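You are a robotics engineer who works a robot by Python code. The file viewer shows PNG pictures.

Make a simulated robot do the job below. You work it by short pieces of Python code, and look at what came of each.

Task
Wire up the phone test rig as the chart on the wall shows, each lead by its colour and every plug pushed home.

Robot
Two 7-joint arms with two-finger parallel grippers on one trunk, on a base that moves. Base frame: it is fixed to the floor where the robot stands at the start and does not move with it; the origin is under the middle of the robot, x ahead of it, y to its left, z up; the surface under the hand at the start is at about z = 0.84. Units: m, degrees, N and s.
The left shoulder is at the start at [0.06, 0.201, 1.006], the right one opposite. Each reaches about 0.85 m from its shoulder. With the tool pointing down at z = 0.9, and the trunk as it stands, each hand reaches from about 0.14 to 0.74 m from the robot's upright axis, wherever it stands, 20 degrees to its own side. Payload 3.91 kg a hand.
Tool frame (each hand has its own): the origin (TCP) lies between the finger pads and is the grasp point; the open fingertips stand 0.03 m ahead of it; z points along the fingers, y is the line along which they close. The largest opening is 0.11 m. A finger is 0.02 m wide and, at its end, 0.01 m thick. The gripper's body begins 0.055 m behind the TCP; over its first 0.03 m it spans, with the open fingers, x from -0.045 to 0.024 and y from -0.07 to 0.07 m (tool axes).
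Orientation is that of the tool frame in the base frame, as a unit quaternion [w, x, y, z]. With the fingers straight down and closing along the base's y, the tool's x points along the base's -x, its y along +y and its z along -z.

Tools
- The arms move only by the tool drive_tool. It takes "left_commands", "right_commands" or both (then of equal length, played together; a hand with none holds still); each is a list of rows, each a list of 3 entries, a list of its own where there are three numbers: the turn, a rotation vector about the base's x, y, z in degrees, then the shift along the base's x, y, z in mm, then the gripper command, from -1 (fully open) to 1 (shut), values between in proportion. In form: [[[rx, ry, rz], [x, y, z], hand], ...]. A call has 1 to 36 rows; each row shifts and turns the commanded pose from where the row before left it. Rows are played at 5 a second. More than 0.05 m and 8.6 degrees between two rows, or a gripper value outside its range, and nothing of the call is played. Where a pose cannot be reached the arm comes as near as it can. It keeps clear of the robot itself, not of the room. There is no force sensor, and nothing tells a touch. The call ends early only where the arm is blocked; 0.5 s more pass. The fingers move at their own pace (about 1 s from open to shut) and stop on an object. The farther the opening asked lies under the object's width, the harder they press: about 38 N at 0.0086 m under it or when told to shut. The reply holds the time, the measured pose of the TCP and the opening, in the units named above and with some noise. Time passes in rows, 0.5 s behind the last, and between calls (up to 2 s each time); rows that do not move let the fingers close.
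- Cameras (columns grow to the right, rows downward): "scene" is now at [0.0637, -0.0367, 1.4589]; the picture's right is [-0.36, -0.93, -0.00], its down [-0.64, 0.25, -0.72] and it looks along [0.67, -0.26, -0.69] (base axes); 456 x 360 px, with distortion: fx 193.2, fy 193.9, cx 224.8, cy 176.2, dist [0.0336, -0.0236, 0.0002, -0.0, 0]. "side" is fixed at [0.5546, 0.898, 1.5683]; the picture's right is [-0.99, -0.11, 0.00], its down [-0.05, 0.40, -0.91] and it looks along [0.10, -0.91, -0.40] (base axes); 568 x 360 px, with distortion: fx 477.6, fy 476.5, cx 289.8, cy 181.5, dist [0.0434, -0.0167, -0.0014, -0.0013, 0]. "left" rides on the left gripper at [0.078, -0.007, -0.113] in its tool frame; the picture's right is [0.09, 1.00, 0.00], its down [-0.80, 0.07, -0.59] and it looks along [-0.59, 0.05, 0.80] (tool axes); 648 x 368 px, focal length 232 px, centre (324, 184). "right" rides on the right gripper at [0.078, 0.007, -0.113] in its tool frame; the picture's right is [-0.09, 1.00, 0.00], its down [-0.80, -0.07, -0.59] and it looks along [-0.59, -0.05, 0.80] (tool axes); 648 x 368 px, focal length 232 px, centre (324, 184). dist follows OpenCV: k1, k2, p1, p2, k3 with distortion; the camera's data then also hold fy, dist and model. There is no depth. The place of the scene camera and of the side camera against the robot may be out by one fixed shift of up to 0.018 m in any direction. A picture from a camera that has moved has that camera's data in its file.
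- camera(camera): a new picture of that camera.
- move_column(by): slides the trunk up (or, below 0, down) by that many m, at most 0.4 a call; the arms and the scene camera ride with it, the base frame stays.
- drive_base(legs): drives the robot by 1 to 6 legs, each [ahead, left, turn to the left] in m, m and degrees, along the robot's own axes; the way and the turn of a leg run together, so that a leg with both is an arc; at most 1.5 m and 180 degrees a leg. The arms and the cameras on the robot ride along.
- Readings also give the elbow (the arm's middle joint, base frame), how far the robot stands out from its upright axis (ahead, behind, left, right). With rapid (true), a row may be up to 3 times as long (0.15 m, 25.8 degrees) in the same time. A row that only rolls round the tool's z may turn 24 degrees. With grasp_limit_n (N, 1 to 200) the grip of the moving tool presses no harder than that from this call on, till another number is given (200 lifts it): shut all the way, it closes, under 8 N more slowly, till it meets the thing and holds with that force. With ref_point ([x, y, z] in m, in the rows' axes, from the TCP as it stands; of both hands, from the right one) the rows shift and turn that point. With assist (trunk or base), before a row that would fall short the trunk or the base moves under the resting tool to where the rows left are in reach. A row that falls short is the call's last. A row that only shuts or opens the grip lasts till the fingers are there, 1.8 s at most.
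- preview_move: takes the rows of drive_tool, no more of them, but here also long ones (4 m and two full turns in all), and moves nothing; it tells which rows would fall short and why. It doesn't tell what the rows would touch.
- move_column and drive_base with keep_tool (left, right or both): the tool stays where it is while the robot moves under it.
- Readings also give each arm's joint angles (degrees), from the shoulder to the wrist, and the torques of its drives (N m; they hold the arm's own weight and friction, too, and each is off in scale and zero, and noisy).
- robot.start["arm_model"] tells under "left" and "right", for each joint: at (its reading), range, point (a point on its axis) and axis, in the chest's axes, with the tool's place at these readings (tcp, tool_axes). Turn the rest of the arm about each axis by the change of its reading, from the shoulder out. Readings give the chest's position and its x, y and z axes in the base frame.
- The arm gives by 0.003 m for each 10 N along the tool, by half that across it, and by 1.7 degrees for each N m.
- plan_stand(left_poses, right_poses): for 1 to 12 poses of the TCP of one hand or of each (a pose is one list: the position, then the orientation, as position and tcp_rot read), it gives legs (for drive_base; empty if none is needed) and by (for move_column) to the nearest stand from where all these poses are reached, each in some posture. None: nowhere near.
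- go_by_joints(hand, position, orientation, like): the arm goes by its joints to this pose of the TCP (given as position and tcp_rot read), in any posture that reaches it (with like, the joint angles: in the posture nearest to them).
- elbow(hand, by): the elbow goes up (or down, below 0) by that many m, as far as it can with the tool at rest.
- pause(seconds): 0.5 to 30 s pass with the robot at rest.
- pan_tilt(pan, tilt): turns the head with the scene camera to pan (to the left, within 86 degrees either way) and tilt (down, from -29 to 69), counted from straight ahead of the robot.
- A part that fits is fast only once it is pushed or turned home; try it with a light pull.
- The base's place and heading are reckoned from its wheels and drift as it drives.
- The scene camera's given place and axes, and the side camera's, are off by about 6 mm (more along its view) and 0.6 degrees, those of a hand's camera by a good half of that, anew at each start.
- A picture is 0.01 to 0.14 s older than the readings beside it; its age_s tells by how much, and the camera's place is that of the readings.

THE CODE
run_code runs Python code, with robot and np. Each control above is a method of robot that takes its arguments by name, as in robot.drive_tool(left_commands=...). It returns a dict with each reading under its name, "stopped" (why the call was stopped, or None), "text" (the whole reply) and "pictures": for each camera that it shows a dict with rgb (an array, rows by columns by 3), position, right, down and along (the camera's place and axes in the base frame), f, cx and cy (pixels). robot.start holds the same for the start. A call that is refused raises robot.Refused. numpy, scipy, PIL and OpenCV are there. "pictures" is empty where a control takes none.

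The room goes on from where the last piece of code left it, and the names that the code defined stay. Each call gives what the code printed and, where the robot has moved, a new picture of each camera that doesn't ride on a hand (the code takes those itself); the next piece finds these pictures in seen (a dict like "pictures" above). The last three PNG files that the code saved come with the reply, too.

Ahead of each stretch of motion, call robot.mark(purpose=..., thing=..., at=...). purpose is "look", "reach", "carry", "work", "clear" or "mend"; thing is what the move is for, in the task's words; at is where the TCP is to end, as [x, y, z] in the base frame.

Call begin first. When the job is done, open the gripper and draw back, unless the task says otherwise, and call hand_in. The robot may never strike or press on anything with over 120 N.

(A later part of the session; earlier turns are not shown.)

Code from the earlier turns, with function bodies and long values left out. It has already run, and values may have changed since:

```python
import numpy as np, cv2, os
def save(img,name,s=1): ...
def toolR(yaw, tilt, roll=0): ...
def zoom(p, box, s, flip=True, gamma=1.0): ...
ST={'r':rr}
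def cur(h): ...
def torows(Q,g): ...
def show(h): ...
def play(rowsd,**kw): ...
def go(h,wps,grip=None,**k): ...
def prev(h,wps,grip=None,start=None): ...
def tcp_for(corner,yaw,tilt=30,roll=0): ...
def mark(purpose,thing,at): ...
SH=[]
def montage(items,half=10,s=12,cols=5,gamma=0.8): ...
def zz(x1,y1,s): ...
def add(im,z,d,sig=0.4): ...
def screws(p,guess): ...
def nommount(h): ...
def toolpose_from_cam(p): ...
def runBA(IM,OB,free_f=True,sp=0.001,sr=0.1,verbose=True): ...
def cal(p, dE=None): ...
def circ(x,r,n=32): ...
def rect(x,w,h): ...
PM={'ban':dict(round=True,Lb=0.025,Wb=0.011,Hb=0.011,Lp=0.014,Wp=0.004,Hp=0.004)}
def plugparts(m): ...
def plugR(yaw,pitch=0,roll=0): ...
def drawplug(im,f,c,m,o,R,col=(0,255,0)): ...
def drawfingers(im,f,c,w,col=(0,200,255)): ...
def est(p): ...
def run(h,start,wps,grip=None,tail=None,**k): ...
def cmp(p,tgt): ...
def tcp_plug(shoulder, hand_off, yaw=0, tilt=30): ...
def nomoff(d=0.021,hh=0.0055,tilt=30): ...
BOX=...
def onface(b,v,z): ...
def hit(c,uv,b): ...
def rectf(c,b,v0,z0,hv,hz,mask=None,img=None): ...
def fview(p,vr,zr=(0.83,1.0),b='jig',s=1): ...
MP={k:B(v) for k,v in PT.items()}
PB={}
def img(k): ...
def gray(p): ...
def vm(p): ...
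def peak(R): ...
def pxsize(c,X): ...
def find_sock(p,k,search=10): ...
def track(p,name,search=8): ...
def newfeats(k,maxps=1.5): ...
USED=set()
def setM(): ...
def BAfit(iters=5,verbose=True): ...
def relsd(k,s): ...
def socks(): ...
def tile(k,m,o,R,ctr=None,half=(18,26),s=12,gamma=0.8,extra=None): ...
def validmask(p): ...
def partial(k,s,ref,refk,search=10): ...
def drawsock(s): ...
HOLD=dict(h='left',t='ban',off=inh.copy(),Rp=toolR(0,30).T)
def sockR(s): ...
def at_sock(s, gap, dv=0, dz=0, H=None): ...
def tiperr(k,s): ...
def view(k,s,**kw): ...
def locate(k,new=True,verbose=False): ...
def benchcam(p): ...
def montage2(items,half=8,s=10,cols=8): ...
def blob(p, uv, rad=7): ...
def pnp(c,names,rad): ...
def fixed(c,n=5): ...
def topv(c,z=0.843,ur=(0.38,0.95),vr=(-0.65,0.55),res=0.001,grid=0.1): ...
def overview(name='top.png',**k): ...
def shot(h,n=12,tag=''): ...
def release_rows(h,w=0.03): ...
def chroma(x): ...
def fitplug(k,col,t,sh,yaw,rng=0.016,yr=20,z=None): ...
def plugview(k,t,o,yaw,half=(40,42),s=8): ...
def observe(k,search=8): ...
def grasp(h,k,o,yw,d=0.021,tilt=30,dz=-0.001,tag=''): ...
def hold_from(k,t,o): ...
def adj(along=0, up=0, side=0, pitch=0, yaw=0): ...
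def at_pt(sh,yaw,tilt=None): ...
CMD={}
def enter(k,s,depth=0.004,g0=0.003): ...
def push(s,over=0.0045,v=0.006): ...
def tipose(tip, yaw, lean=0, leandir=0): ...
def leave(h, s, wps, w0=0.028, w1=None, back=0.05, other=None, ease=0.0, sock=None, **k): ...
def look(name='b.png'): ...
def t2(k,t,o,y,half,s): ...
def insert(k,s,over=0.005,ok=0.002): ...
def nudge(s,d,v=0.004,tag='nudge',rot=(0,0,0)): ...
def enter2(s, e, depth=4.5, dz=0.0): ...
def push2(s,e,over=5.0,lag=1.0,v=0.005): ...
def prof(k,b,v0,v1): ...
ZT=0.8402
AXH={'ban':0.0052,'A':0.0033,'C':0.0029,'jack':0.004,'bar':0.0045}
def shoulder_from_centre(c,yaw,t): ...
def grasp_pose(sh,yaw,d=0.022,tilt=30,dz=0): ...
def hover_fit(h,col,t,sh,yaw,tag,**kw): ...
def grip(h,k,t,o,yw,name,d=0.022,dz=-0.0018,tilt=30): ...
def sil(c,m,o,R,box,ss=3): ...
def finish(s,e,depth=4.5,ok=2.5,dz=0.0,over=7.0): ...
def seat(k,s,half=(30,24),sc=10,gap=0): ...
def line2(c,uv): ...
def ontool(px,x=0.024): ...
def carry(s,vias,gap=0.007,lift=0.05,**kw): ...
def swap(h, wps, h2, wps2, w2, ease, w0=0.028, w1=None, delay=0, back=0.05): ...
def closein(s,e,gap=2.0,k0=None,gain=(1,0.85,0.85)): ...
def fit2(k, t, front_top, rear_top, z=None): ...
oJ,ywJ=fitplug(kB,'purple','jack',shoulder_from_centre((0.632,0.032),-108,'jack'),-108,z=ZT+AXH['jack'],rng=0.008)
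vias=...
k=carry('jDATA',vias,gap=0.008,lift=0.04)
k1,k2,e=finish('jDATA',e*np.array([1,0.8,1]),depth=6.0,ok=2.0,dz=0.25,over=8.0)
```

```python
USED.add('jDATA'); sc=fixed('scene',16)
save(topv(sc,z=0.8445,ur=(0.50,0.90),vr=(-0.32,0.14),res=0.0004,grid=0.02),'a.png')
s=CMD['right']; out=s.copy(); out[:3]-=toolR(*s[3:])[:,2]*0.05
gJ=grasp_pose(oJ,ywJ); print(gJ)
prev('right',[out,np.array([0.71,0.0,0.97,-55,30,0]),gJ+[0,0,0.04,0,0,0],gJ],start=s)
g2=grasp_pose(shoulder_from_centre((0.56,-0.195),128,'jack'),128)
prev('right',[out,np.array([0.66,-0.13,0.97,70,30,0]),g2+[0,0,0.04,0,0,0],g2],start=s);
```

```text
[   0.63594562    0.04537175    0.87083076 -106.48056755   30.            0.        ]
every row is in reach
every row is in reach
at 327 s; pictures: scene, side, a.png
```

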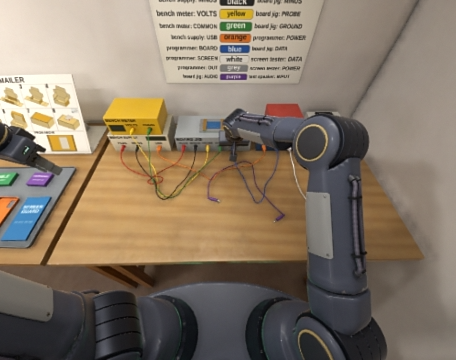

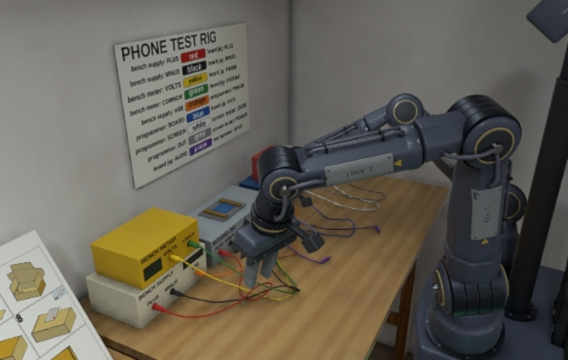

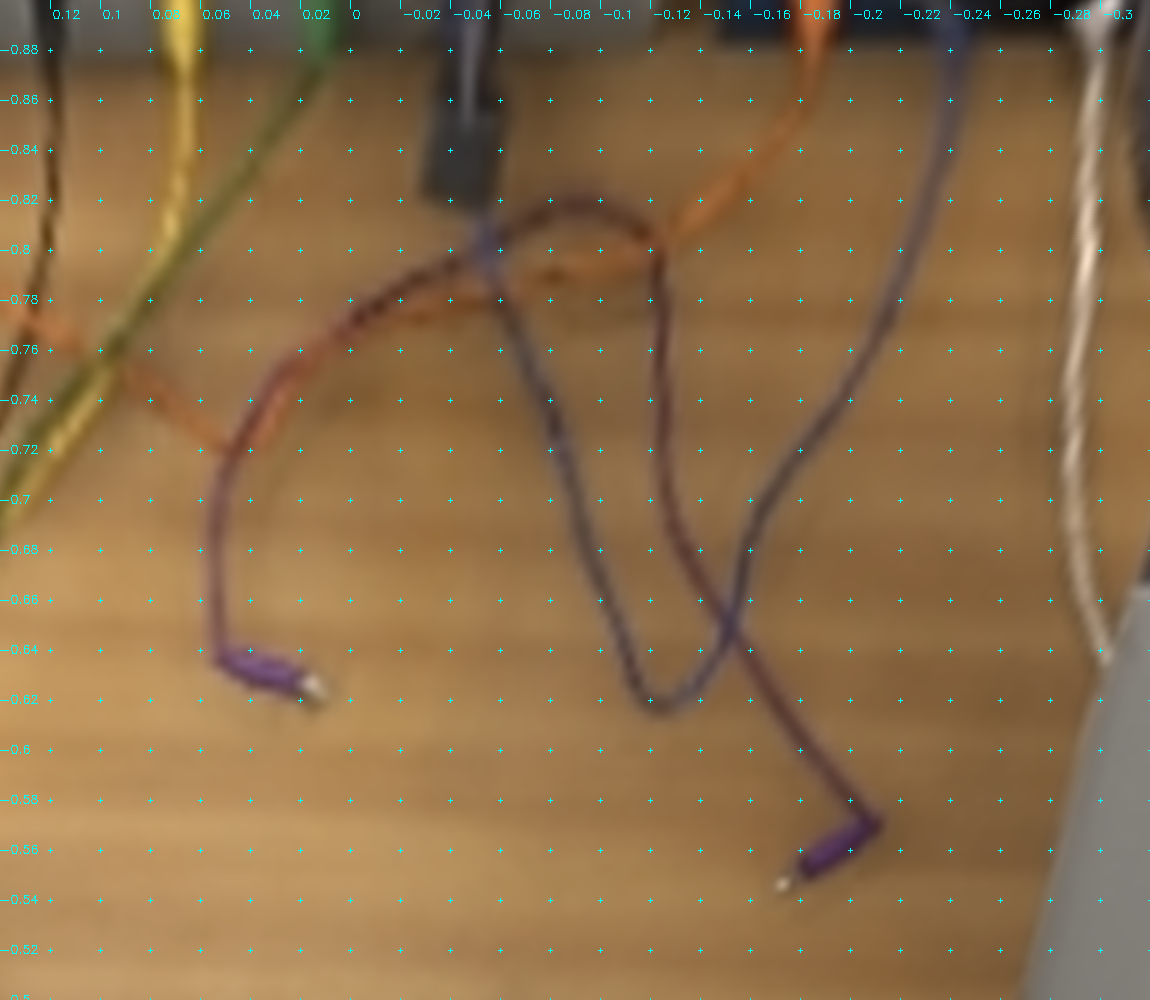

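```python
oJ[2]=ZT+AXH['jack']; hv=gJ+[0,0,0.04,0,0,0]
mark('reach','purple lead plug for board jig AUDIO',gJ)
leave('right',CMD['right'],[np.array([0.71,0.0,0.975,-55,30,0]),hv],w0=0.028,w1=0.024,ease=0.0112)
k,o,yw=hover_fit('right','purple','jack',oJ,ywJ,'pu1')
```

```text
right pos [0.6359 0.047  0.9078] ytr [-106.49   29.91   -0.1 ] open 0.0237 q [-50.4, 65.1, -17.8, 65.4, -15.0, 89.4, 149.7] elbow [ 0.45  -0.035  1.221] chest z 1.0082 t 331.3
shot 125 right hover pu1
  located 125 (1, 41) new 0 rms 0.06 dE [-0.74  2.75 -0.2   0.05 -0.1   0.01]
  plug shoulder [0.6252 0.0173 0.8447] yaw -106.8 cost 277
at 331 s; pictures: scene, side, a.png, b.png
```

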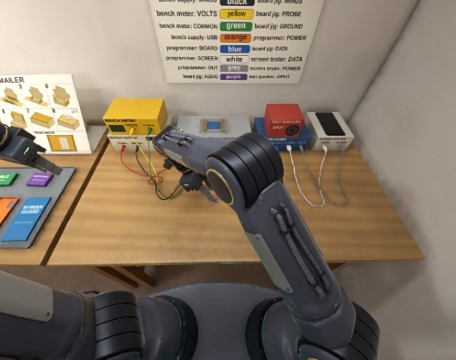

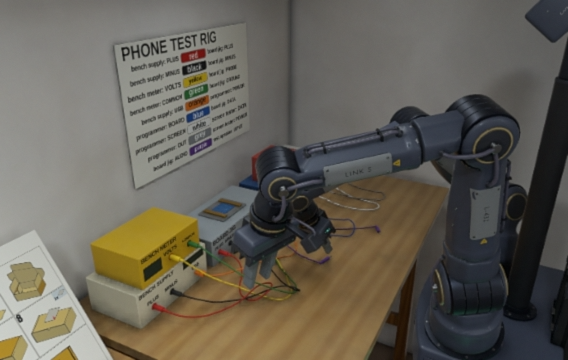

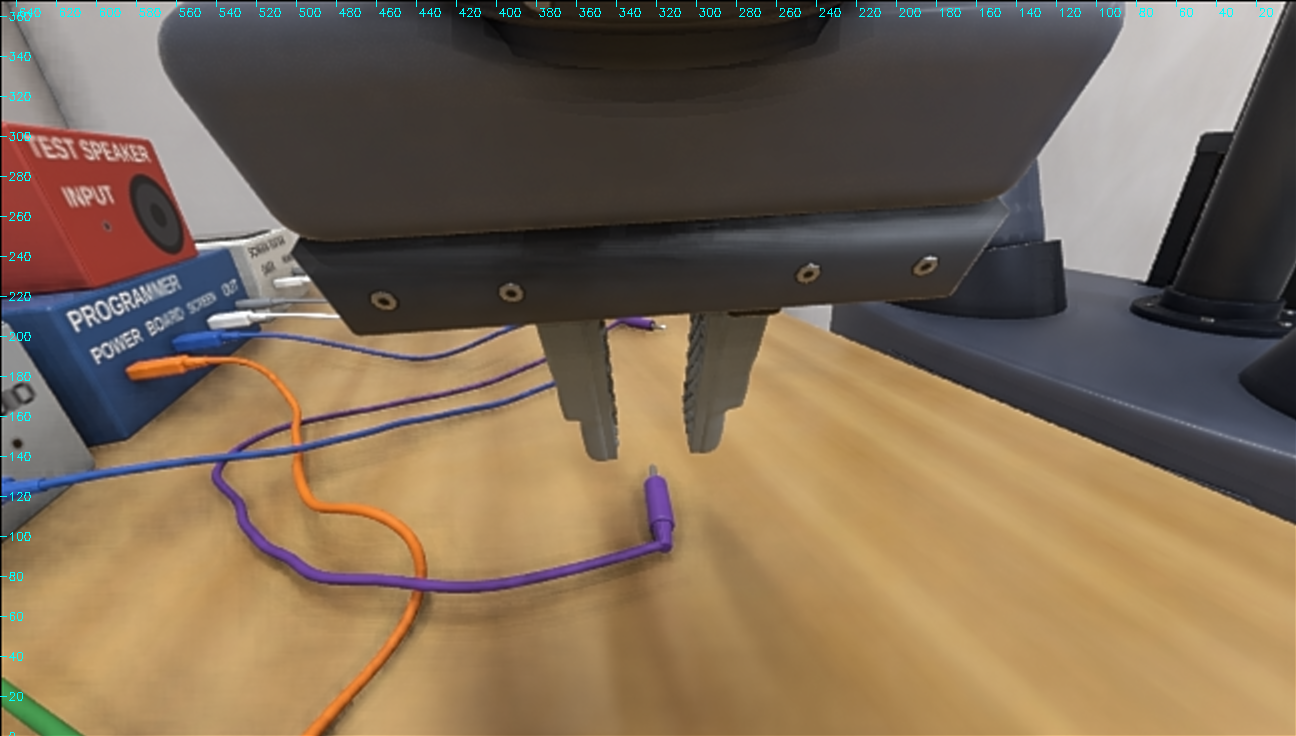

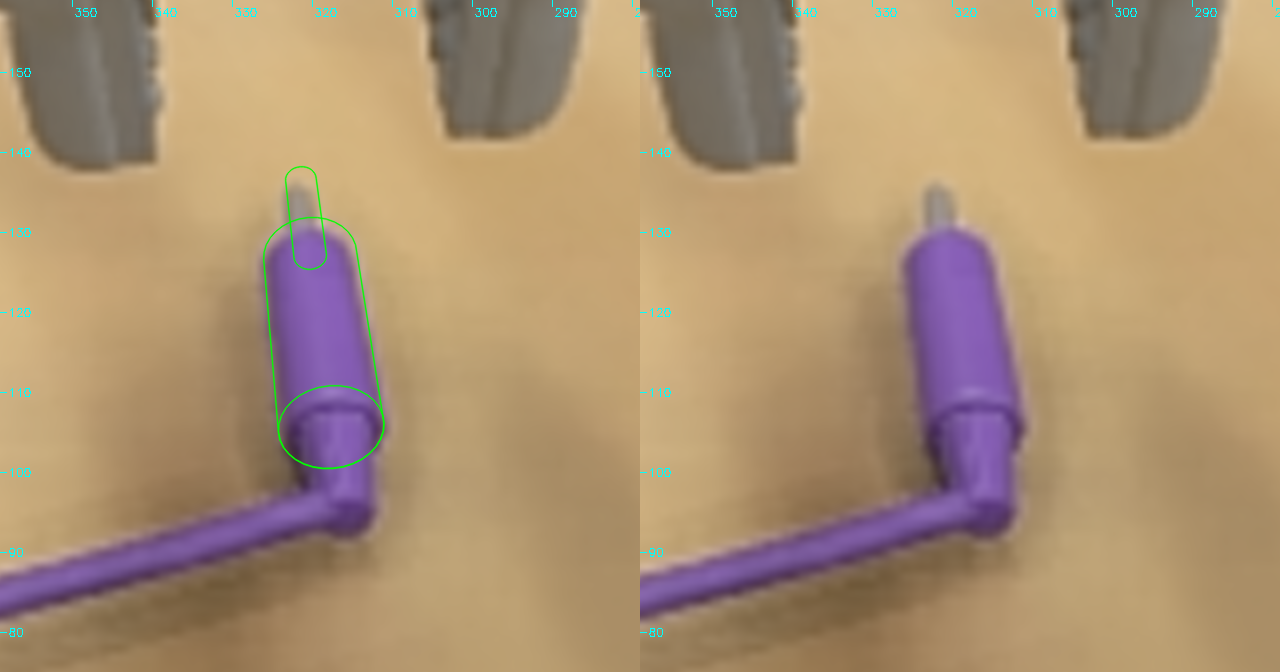

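```python
PM['jack'].update(Wb=0.0095,Hb=0.0095,Lb=0.025,Lp=0.014); AXH['jack']=0.0043
o=o+plugR(yw)@np.array([-0.0013,0.0002,0]); o[2]=ZT+AXH['jack']; yw+=0.8
save(np.hstack([plugview(k,'jack',o,yw,half=(24,28),s=10)[:,:480],plugview(118,'jack',o,yw,half=(24,28),s=10)[:,:480],plugview(112,'jack',o,yw,half=(32,28),s=10)[:,:640]]),'b.png')
```

```text
at 331 s; pictures: b.png
```

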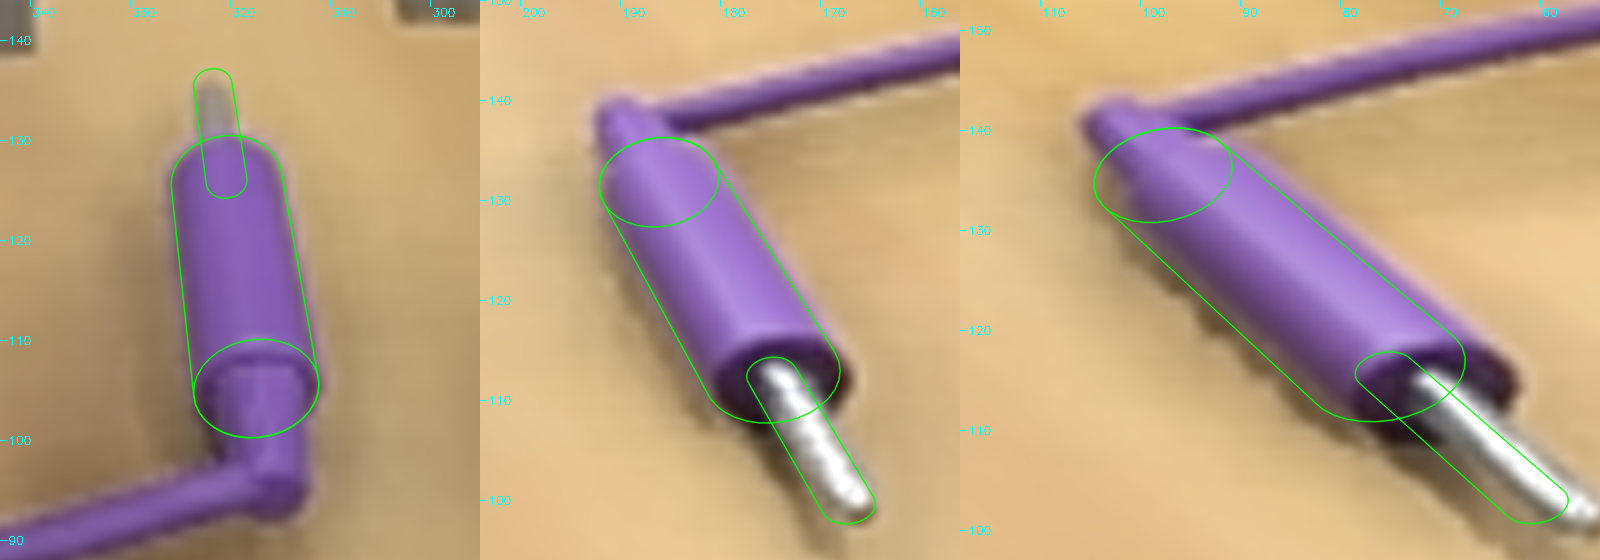

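```python
k2=grip('right',k,'jack',o,yw,'purple lead plug for board jig AUDIO',d=0.0215,dz=-0.0015)
vias=[at_pt([0.685,-0.035,0.925],-65),at_pt([0.775,-0.085,0.925],-12)]
prev('right',[CMD['right']+[0,0,0.045,0,0,0]]+vias+[at_sock('AUDIO',0.038,dz=0.012),at_sock('AUDIO',0.008),at_sock('AUDIO',-0.022)],start=CMD['right']);
```

```text
right pos [0.6356 0.0455 0.8702] ytr [-106.04   30.27   -0.01] open 0.0083 q [-49.8, 68.2, -17.9, 67.2, -14.9, 85.0, 150.4] elbow [ 0.455 -0.026  1.204] chest z 1.0082 t 333.1
  rows 6 reading move - commanded (mm,deg) [ 1.99  1.52  0.31 -0.02  0.15  0.15]
  torque change [-0.28  0.62 -0.1   0.68  0.22  0.01  0.04]
shot 126 right grasp purple lead plug for board jig AUDIO
  cam-tgt [ 2.16  0.61  1.51 -0.1   0.37  0.01]  read-tgt [ 1.93 -0.31  0.87 -0.02  0.27 -0.01]
  located 126 (1, 43) new 0 rms 0.07 dE [-0.7   0.59 -0.45  0.11 -0.03  0.03]
  true-tgt [ 1.46  1.21  1.06 -0.07  0.25  0.01] corner above table mm -0.41 located True
  hold [22.93  0.2   4.71] tilt 30.25
every row is in reach
at 333 s; pictures: scene, side, a.png
```

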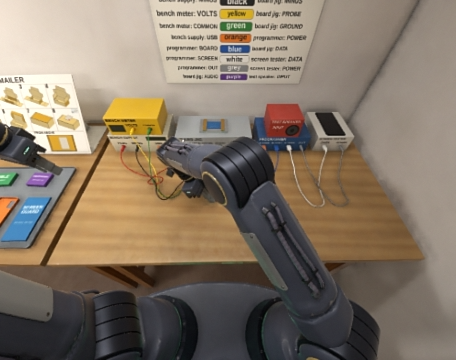

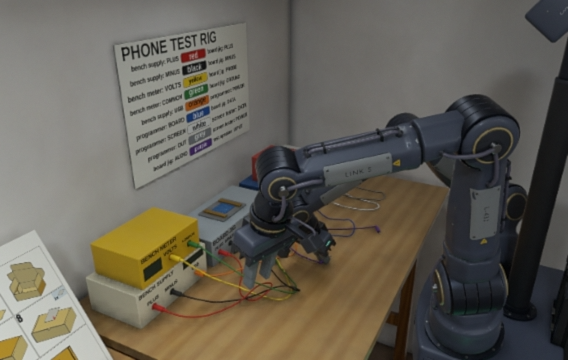

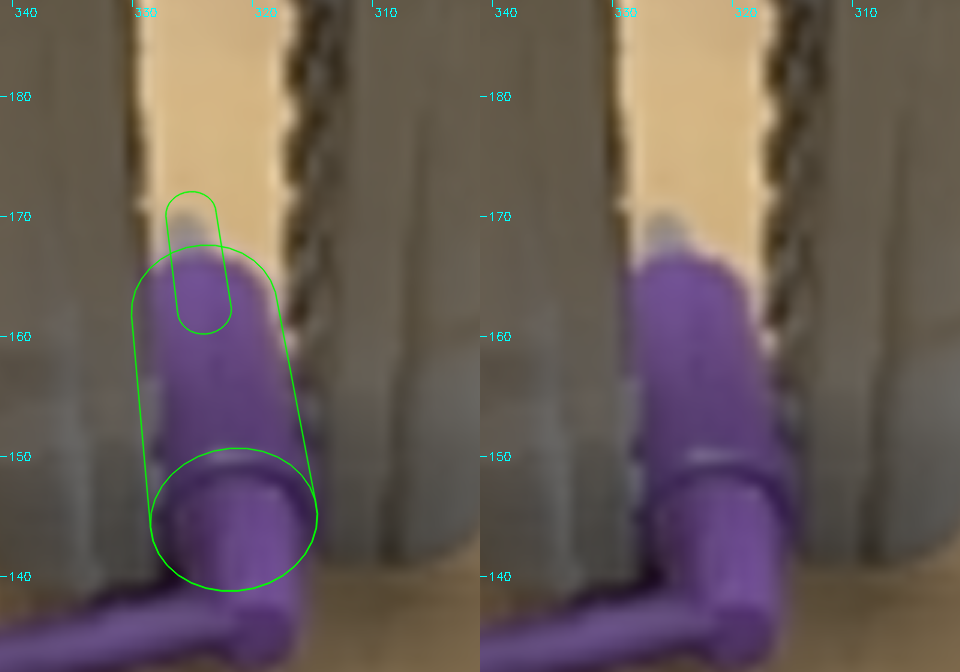

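```python
adj(up=-0.75,pitch=-0.9,side=0.2,yaw=0.6)
k=carry('AUDIO',vias,gap=0.008,lift=0.045)
e=tiperr(k,'AUDIO'); save(zoom(SH[k],(0,0,648,368),2)[0],'b.png'); save(view(k,'AUDIO'),'a.png')
```

```text
right pos [ 0.8313 -0.0951  0.8985] ytr [ 0.17 31.49  0.18] open 0.0087 q [-16.8, 48.2, -2.0, 82.0, -48.2, 31.3, 47.1] elbow [ 0.489 -0.22   1.241] chest z 1.0078 t 337.2
  rows 19 reading move - commanded (mm,deg) [-1.   -3.5   0.46 -0.2   0.06  0.18]
shot 127 right near AUDIO
  located 127 (0, 54) new 1 rms 0.03 dE [-0.24  0.44  0.3   0.01 -0.    0.03]
  true-tgt [ 0.33 -2.56  1.9  -0.17  0.25  0.24]
  tip - socket (u,v,z) mm [-7.6  -2.56  2.1 ] plug yaw/pitch/roll [-0.16  0.25  0.24]
at 337 s; pictures: scene, side, b.png, a.png
```

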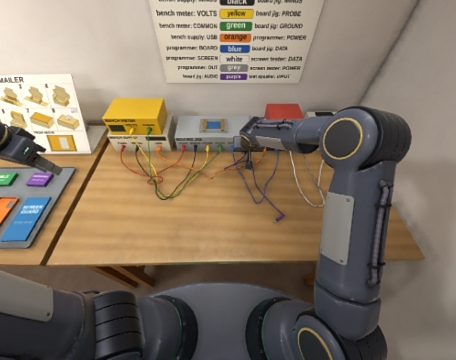

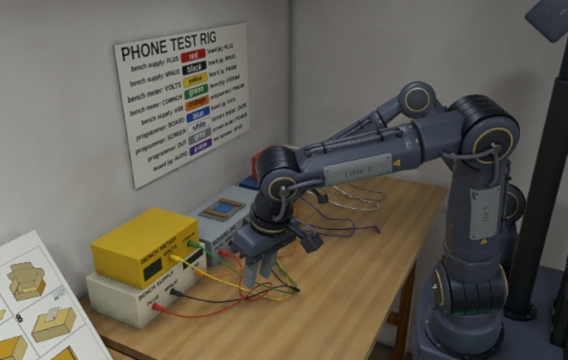

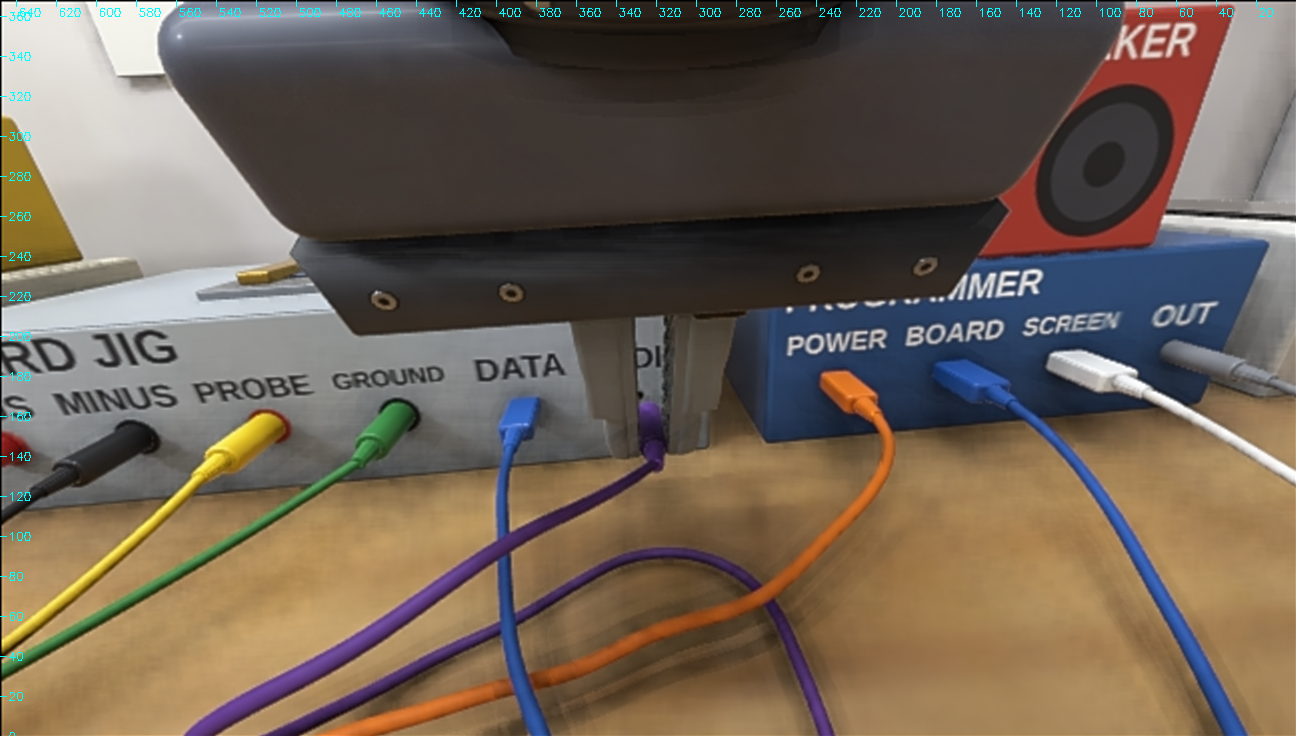

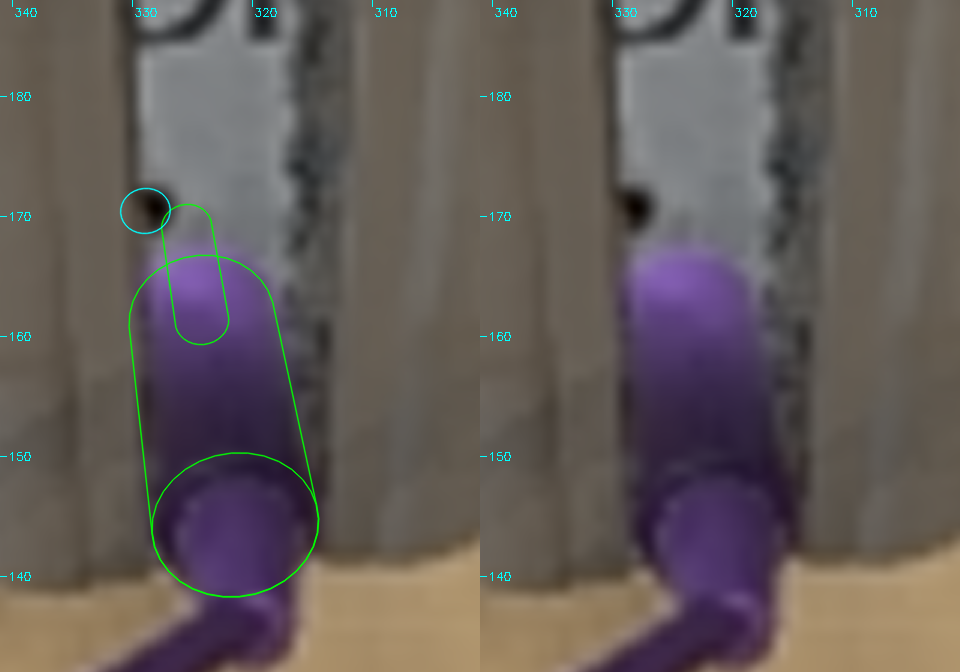

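```python
k1,e=closein('AUDIO',e,gap=2.2); save(view(k1,'AUDIO'),'a.png')
ims=[zoom(cal(SH[i]),(309,134,335,178),18,gamma=0.8)[0] for i in (126,127,k1)]; save(np.hstack(ims),'b.png')
```

```text
shot 128 right close AUDIO
  located 128 (0, 56) new 0 rms 0.03 dE [-1.5   0.11 -0.33  0.04 -0.06  0.01]
  tip - socket (u,v,z) mm [-2.19  0.   -0.11] plug yaw/pitch/roll [-0.18  0.18 -0.3 ]
at 338 s; pictures: scene, side, a.png, b.png
```

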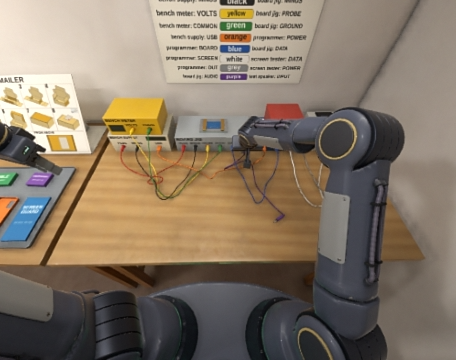

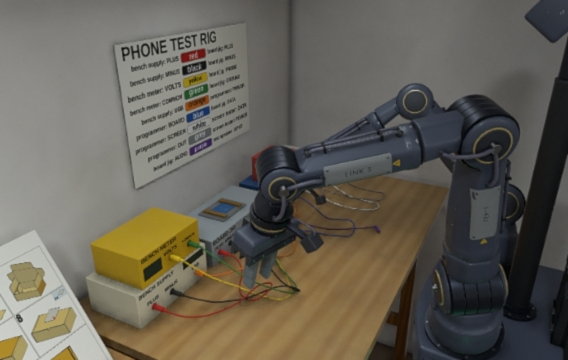

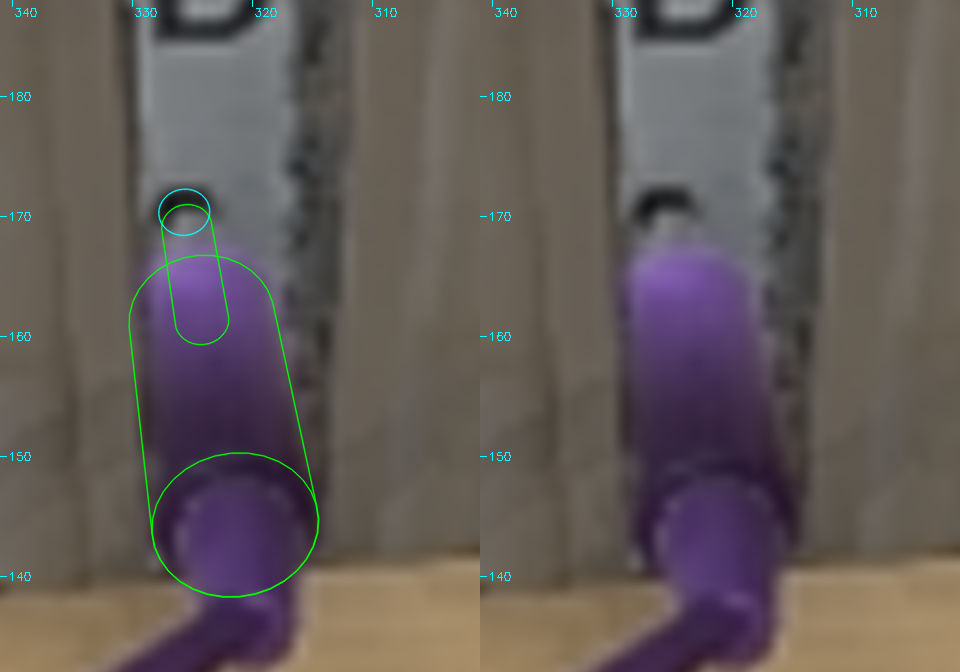

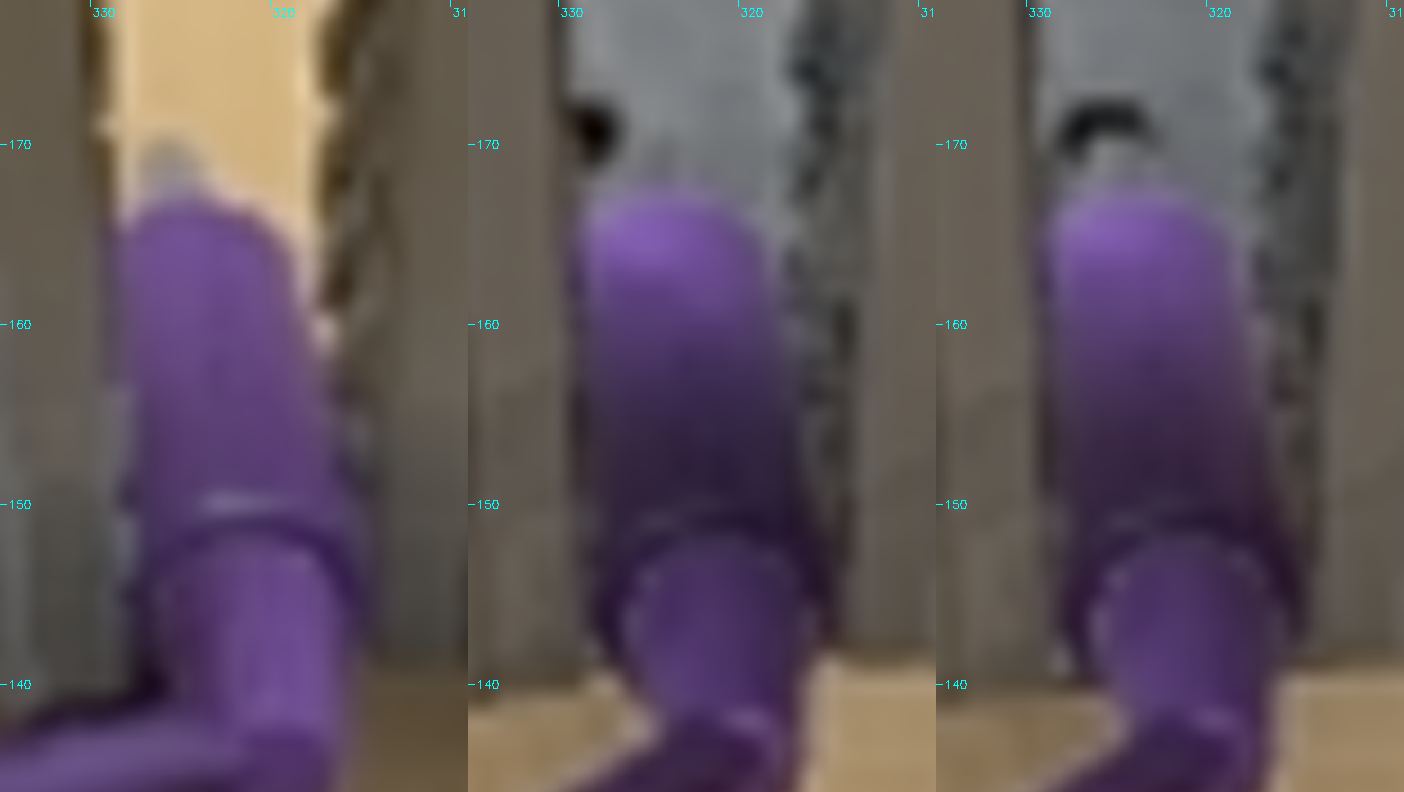

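```python
k1,k2,e=finish('AUDIO',e,depth=5.5,ok=2.8,dz=0.15,over=7.5)
```

```text
shot 129 right enter AUDIO
  located 129 (0, 58) new 0 rms 0.03 dE [-0.74  0.51 -0.51  0.06 -0.02  0.  ]
  dtorque [ 0.81  0.79 -0.1  -0.68 -0.17 -0.38 -0.08]
  tip - socket (u,v,z) mm [3.83 0.45 0.26] plug yaw/pitch/roll [-0.23  0.1  -0.34]
shot 130 right home AUDIO
  located 130 (0, 59) new 0 rms 0.03 dE [-0.09  1.5   0.18 -0.06 -0.08 -0.14]
  dtorque [ 0.54 -1.61 -0.03 -6.44 -1.06 -2.74 -0.04]
  tip - socket (u,v,z) mm [13.38  0.51 -0.19] plug yaw/pitch/roll [-0.06 -1.13 -0.38]
  lag along 8.0
at 341 s; pictures: scene, side, a.png
```

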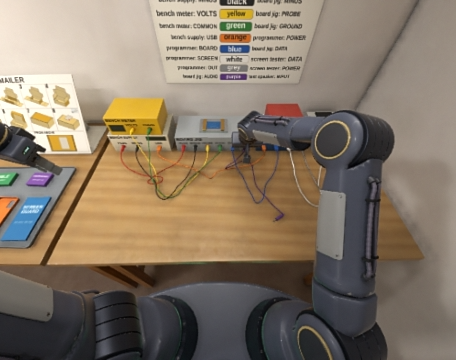

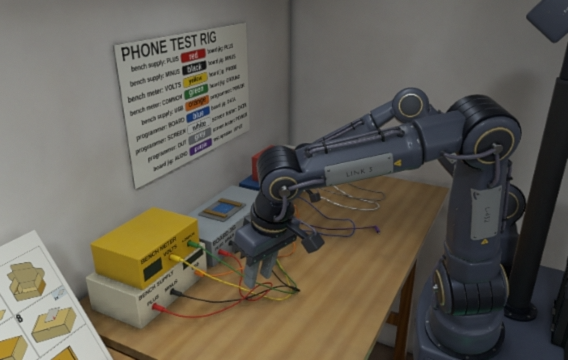

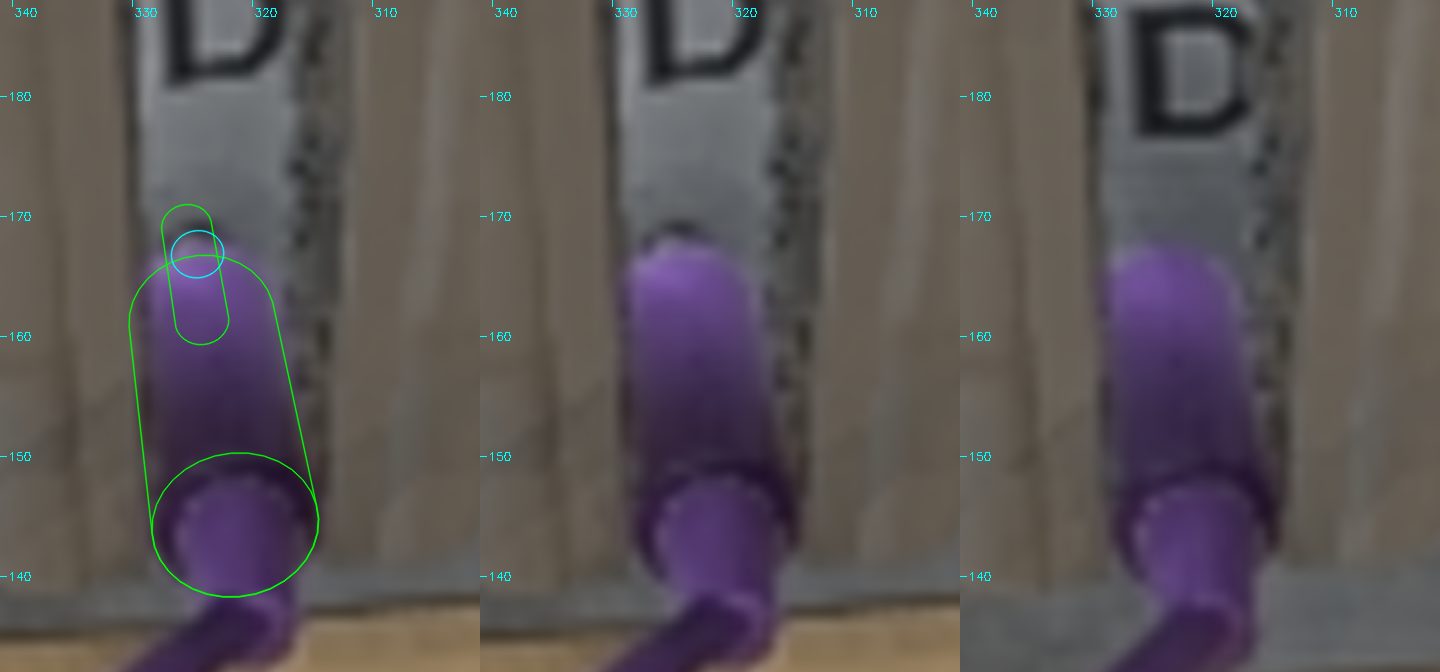

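```python
k2,e=nudge('AUDIO',(2.5,0,0),rot=(0,0.3,0)); save(view(k2,'AUDIO'),'a.png')
sc=fixed('scene',12); save(topv(sc,z=0.8445,ur=(0.50,0.70),vr=(-0.30,-0.06),res=0.0003,grid=0.02),'b.png')
```

```text
shot 131 right nudge AUDIO
  located 131 (0, 59) new 0 rms 0.03 dE [-1.13  0.26 -0.01  0.13  0.   -0.02]
  lag [-10.35  -1.56   1.91  -0.32  -1.2   -0.33] dtorque [ 0.2  -1.58 -0.28 -8.46 -1.42 -3.49 -0.02] q [-15.2, 52.3, 0.4, 74.1, -45.7, 36.3, 42.3]
  tip - socket (u,v,z) mm [13.46  0.46 -0.36] plug yaw/pitch/roll [-0.14 -1.15 -0.56]
at 341 s; pictures: scene, side, a.png, b.png
```

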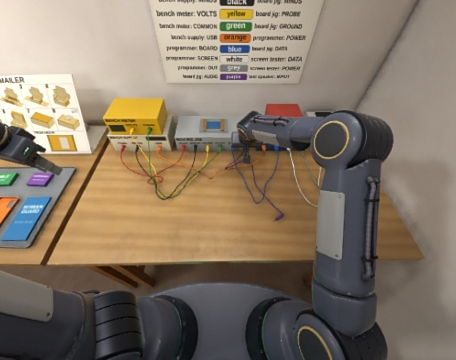

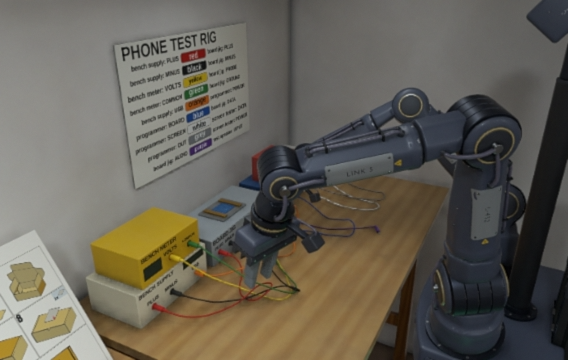

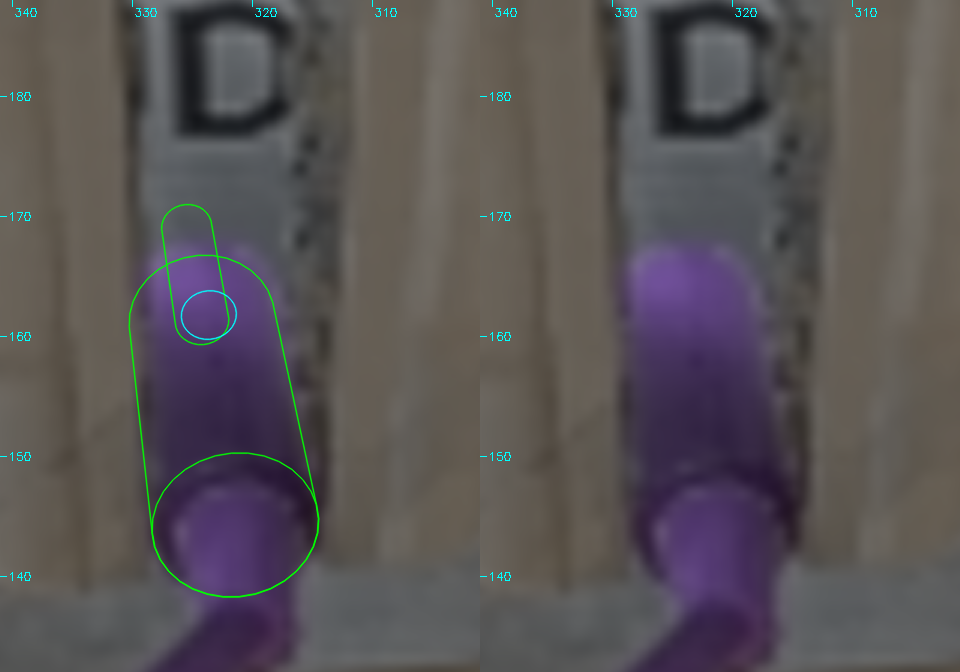

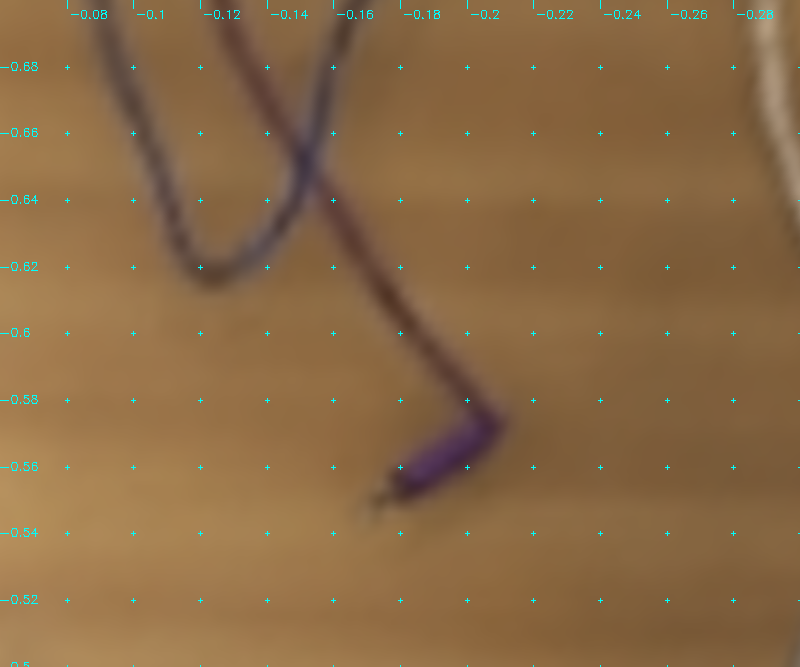

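```python
USED.add('AUDIO')
sh=np.array([0.552,-0.179,ZT+AXH['jack']]); g=grasp_pose(sh,121); hv=g+[0,0,0.04,0,0,0]
s=CMD['right']; out=s.copy(); out[:3]-=toolR(*s[3:])[:,2]*0.05; vias=[np.array([0.67,-0.15,0.975,60,30,0])]
r=prev('right',[out]+vias+[hv,g],start=s)
if 'every row' in r['text']:
    mark('reach','purple lead plug for test speaker INPUT',g)
    leave('right',CMD['right'],vias+[hv],w0=0.024,w1=0.024,ease=0.0112)
    k,o,yw=hover_fit('right','purple','jack',sh,121,'pu2')
```

```text
every row is in reach
right pos [ 0.5648 -0.2056  0.9119] ytr [121.07  30.42  -0.16] open 0.0235 q [51.4, 37.0, 59.0, 106.7, -24.8, 70.4, -101.0] elbow [ 0.374 -0.446  1.207] chest z 1.0081 t 346.2
shot 132 right hover pu2
  plug shoulder [ 0.5507 -0.1817  0.8445] yaw 123.3 cost 228
at 346 s; pictures: scene, side, a.png, b.png
```

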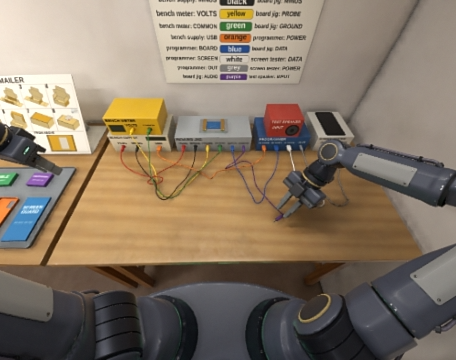

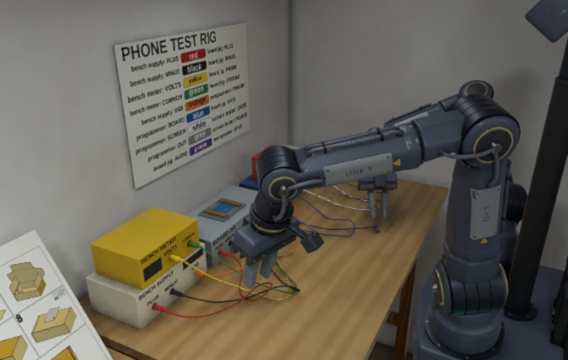

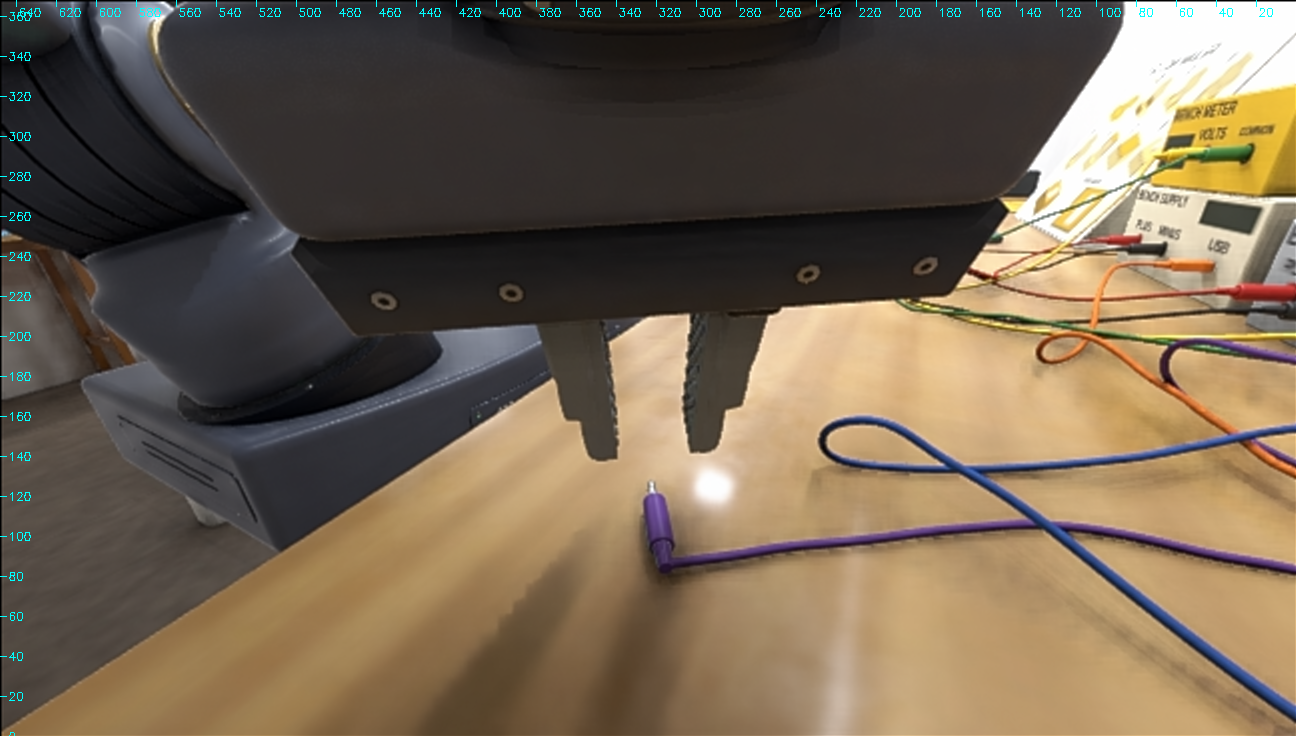

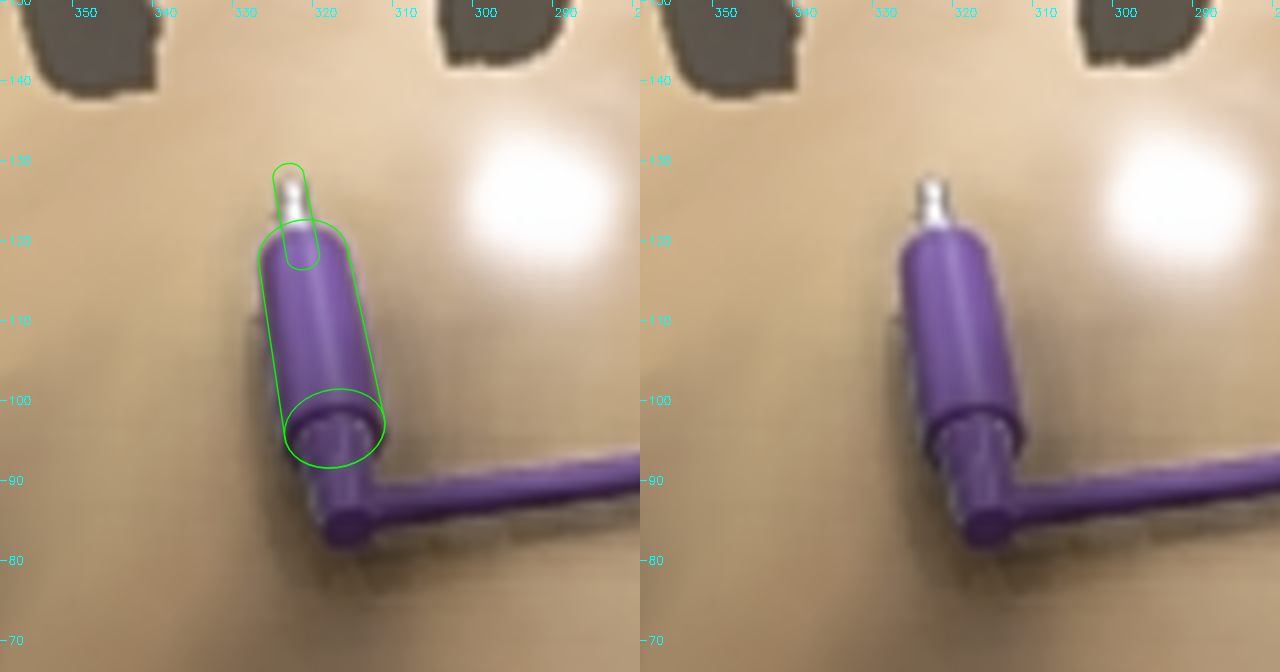

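```python
o=o+plugR(yw)@np.array([-0.0012,-0.0001,0]); yw-=0.5
k2=grip('right',k,'jack',o,yw,'purple lead plug for test speaker INPUT',d=0.0215,dz=-0.0018)
vias=[at_pt([0.635,-0.215,0.935],66),at_pt([0.755,-0.22,0.968],14)]
prev('right',[CMD['right']+[0,0,0.04,0,0,0]]+vias+[at_sock('INPUT',0.038,dz=0.012),at_sock('INPUT',0.008),at_sock('INPUT',-0.022)],start=CMD['right']);
print(MP['INPUT'],np.degrees(BOX[PB['INPUT']]['a']))
```

```text
right pos [ 0.5691 -0.2054  0.8705] ytr [122.54  29.99  -0.01] open 0.0081 q [49.2, 42.2, 54.6, 107.1, -29.8, 66.5, -101.4] elbow [ 0.395 -0.453  1.186] chest z 1.0081 t 347.9
  rows 6 reading move - commanded (mm,deg) [ 3.02 -0.02  1.84 -0.36 -0.06  0.04]
  torque change [ 0.53  0.94 -1.13  1.74 -0.6  -0.21 -0.04]
shot 133 right grasp purple lead plug for test speaker INPUT
  cam-tgt [ 2.4  -0.05  2.35 -0.45  0.02 -0.02]  read-tgt [ 2.22  1.13  1.47 -0.29 -0.01 -0.01]
  true-tgt [ 2.31  0.54  1.91 -0.4   0.01 -0.02] corner above table mm 0.11 located False
  hold [22.28  0.2   4.3 ] tilt 30.01
every row is in reach
[ 0.88498493 -0.21774029  0.951226  ] 0.9726273796967753
at 348 s; pictures: scene, side, a.png
```

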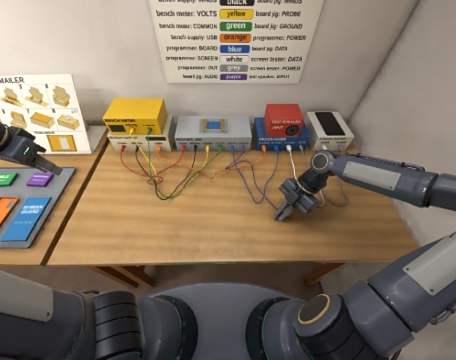

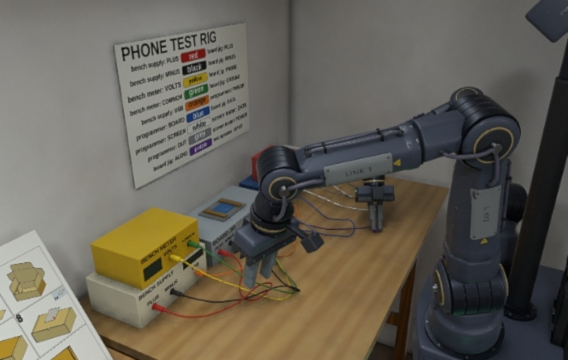

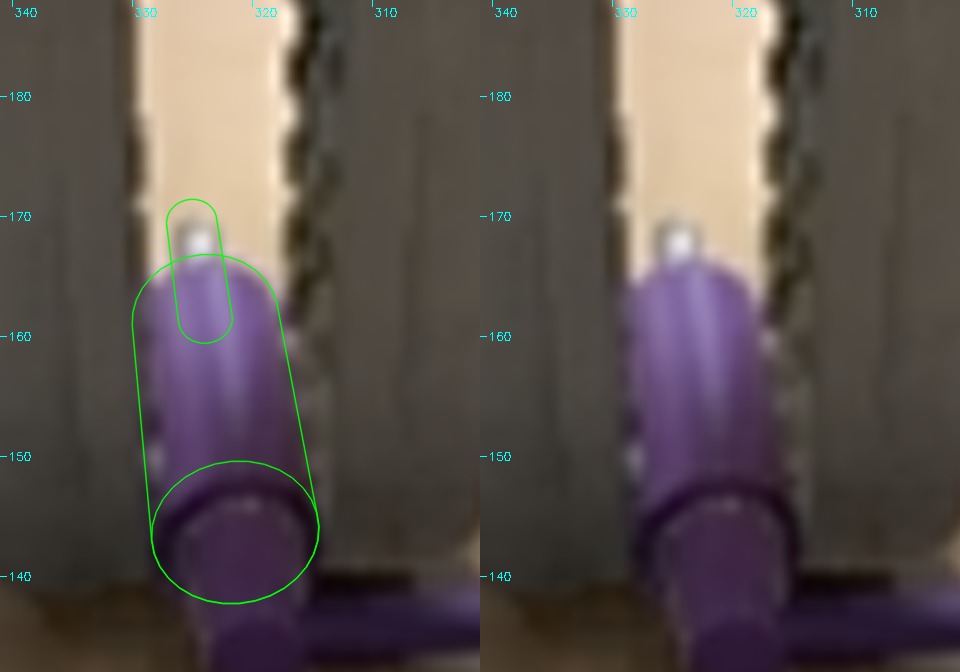

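```python
adj(up=-0.3,along=-0.5,side=-0.15)
k=carry('INPUT',vias,gap=0.008,lift=0.04)
e=tiperr(k,'INPUT'); save(zoom(SH[k],(0,0,648,368),2)[0],'b.png'); save(view(k,'INPUT'),'a.png')
```

```text
right pos [ 0.8353 -0.2176  0.9786] ytr [ 1.09 29.75  0.1 ] open 0.0083 q [6.9, 37.8, 19.0, 77.7, -46.1, 44.7, 25.9] elbow [ 0.455 -0.323  1.248] chest z 1.0081 t 352.4
  rows 21 reading move - commanded (mm,deg) [-1.18 -0.04 -0.72  0.41 -0.25  0.11]
shot 134 right near INPUT
  located 134 (0, 65) new 2 rms 0.05 dE [ 0.01  0.39 -0.25  0.05 -0.08  0.05]
  true-tgt [ 1.39  0.64  0.16  0.06 -0.22  0.18]
  tip - socket (u,v,z) mm [-6.71  0.74 -0.01] plug yaw/pitch/roll [ 0.06 -0.22  0.18]
at 353 s; pictures: scene, side, b.png, a.png
```

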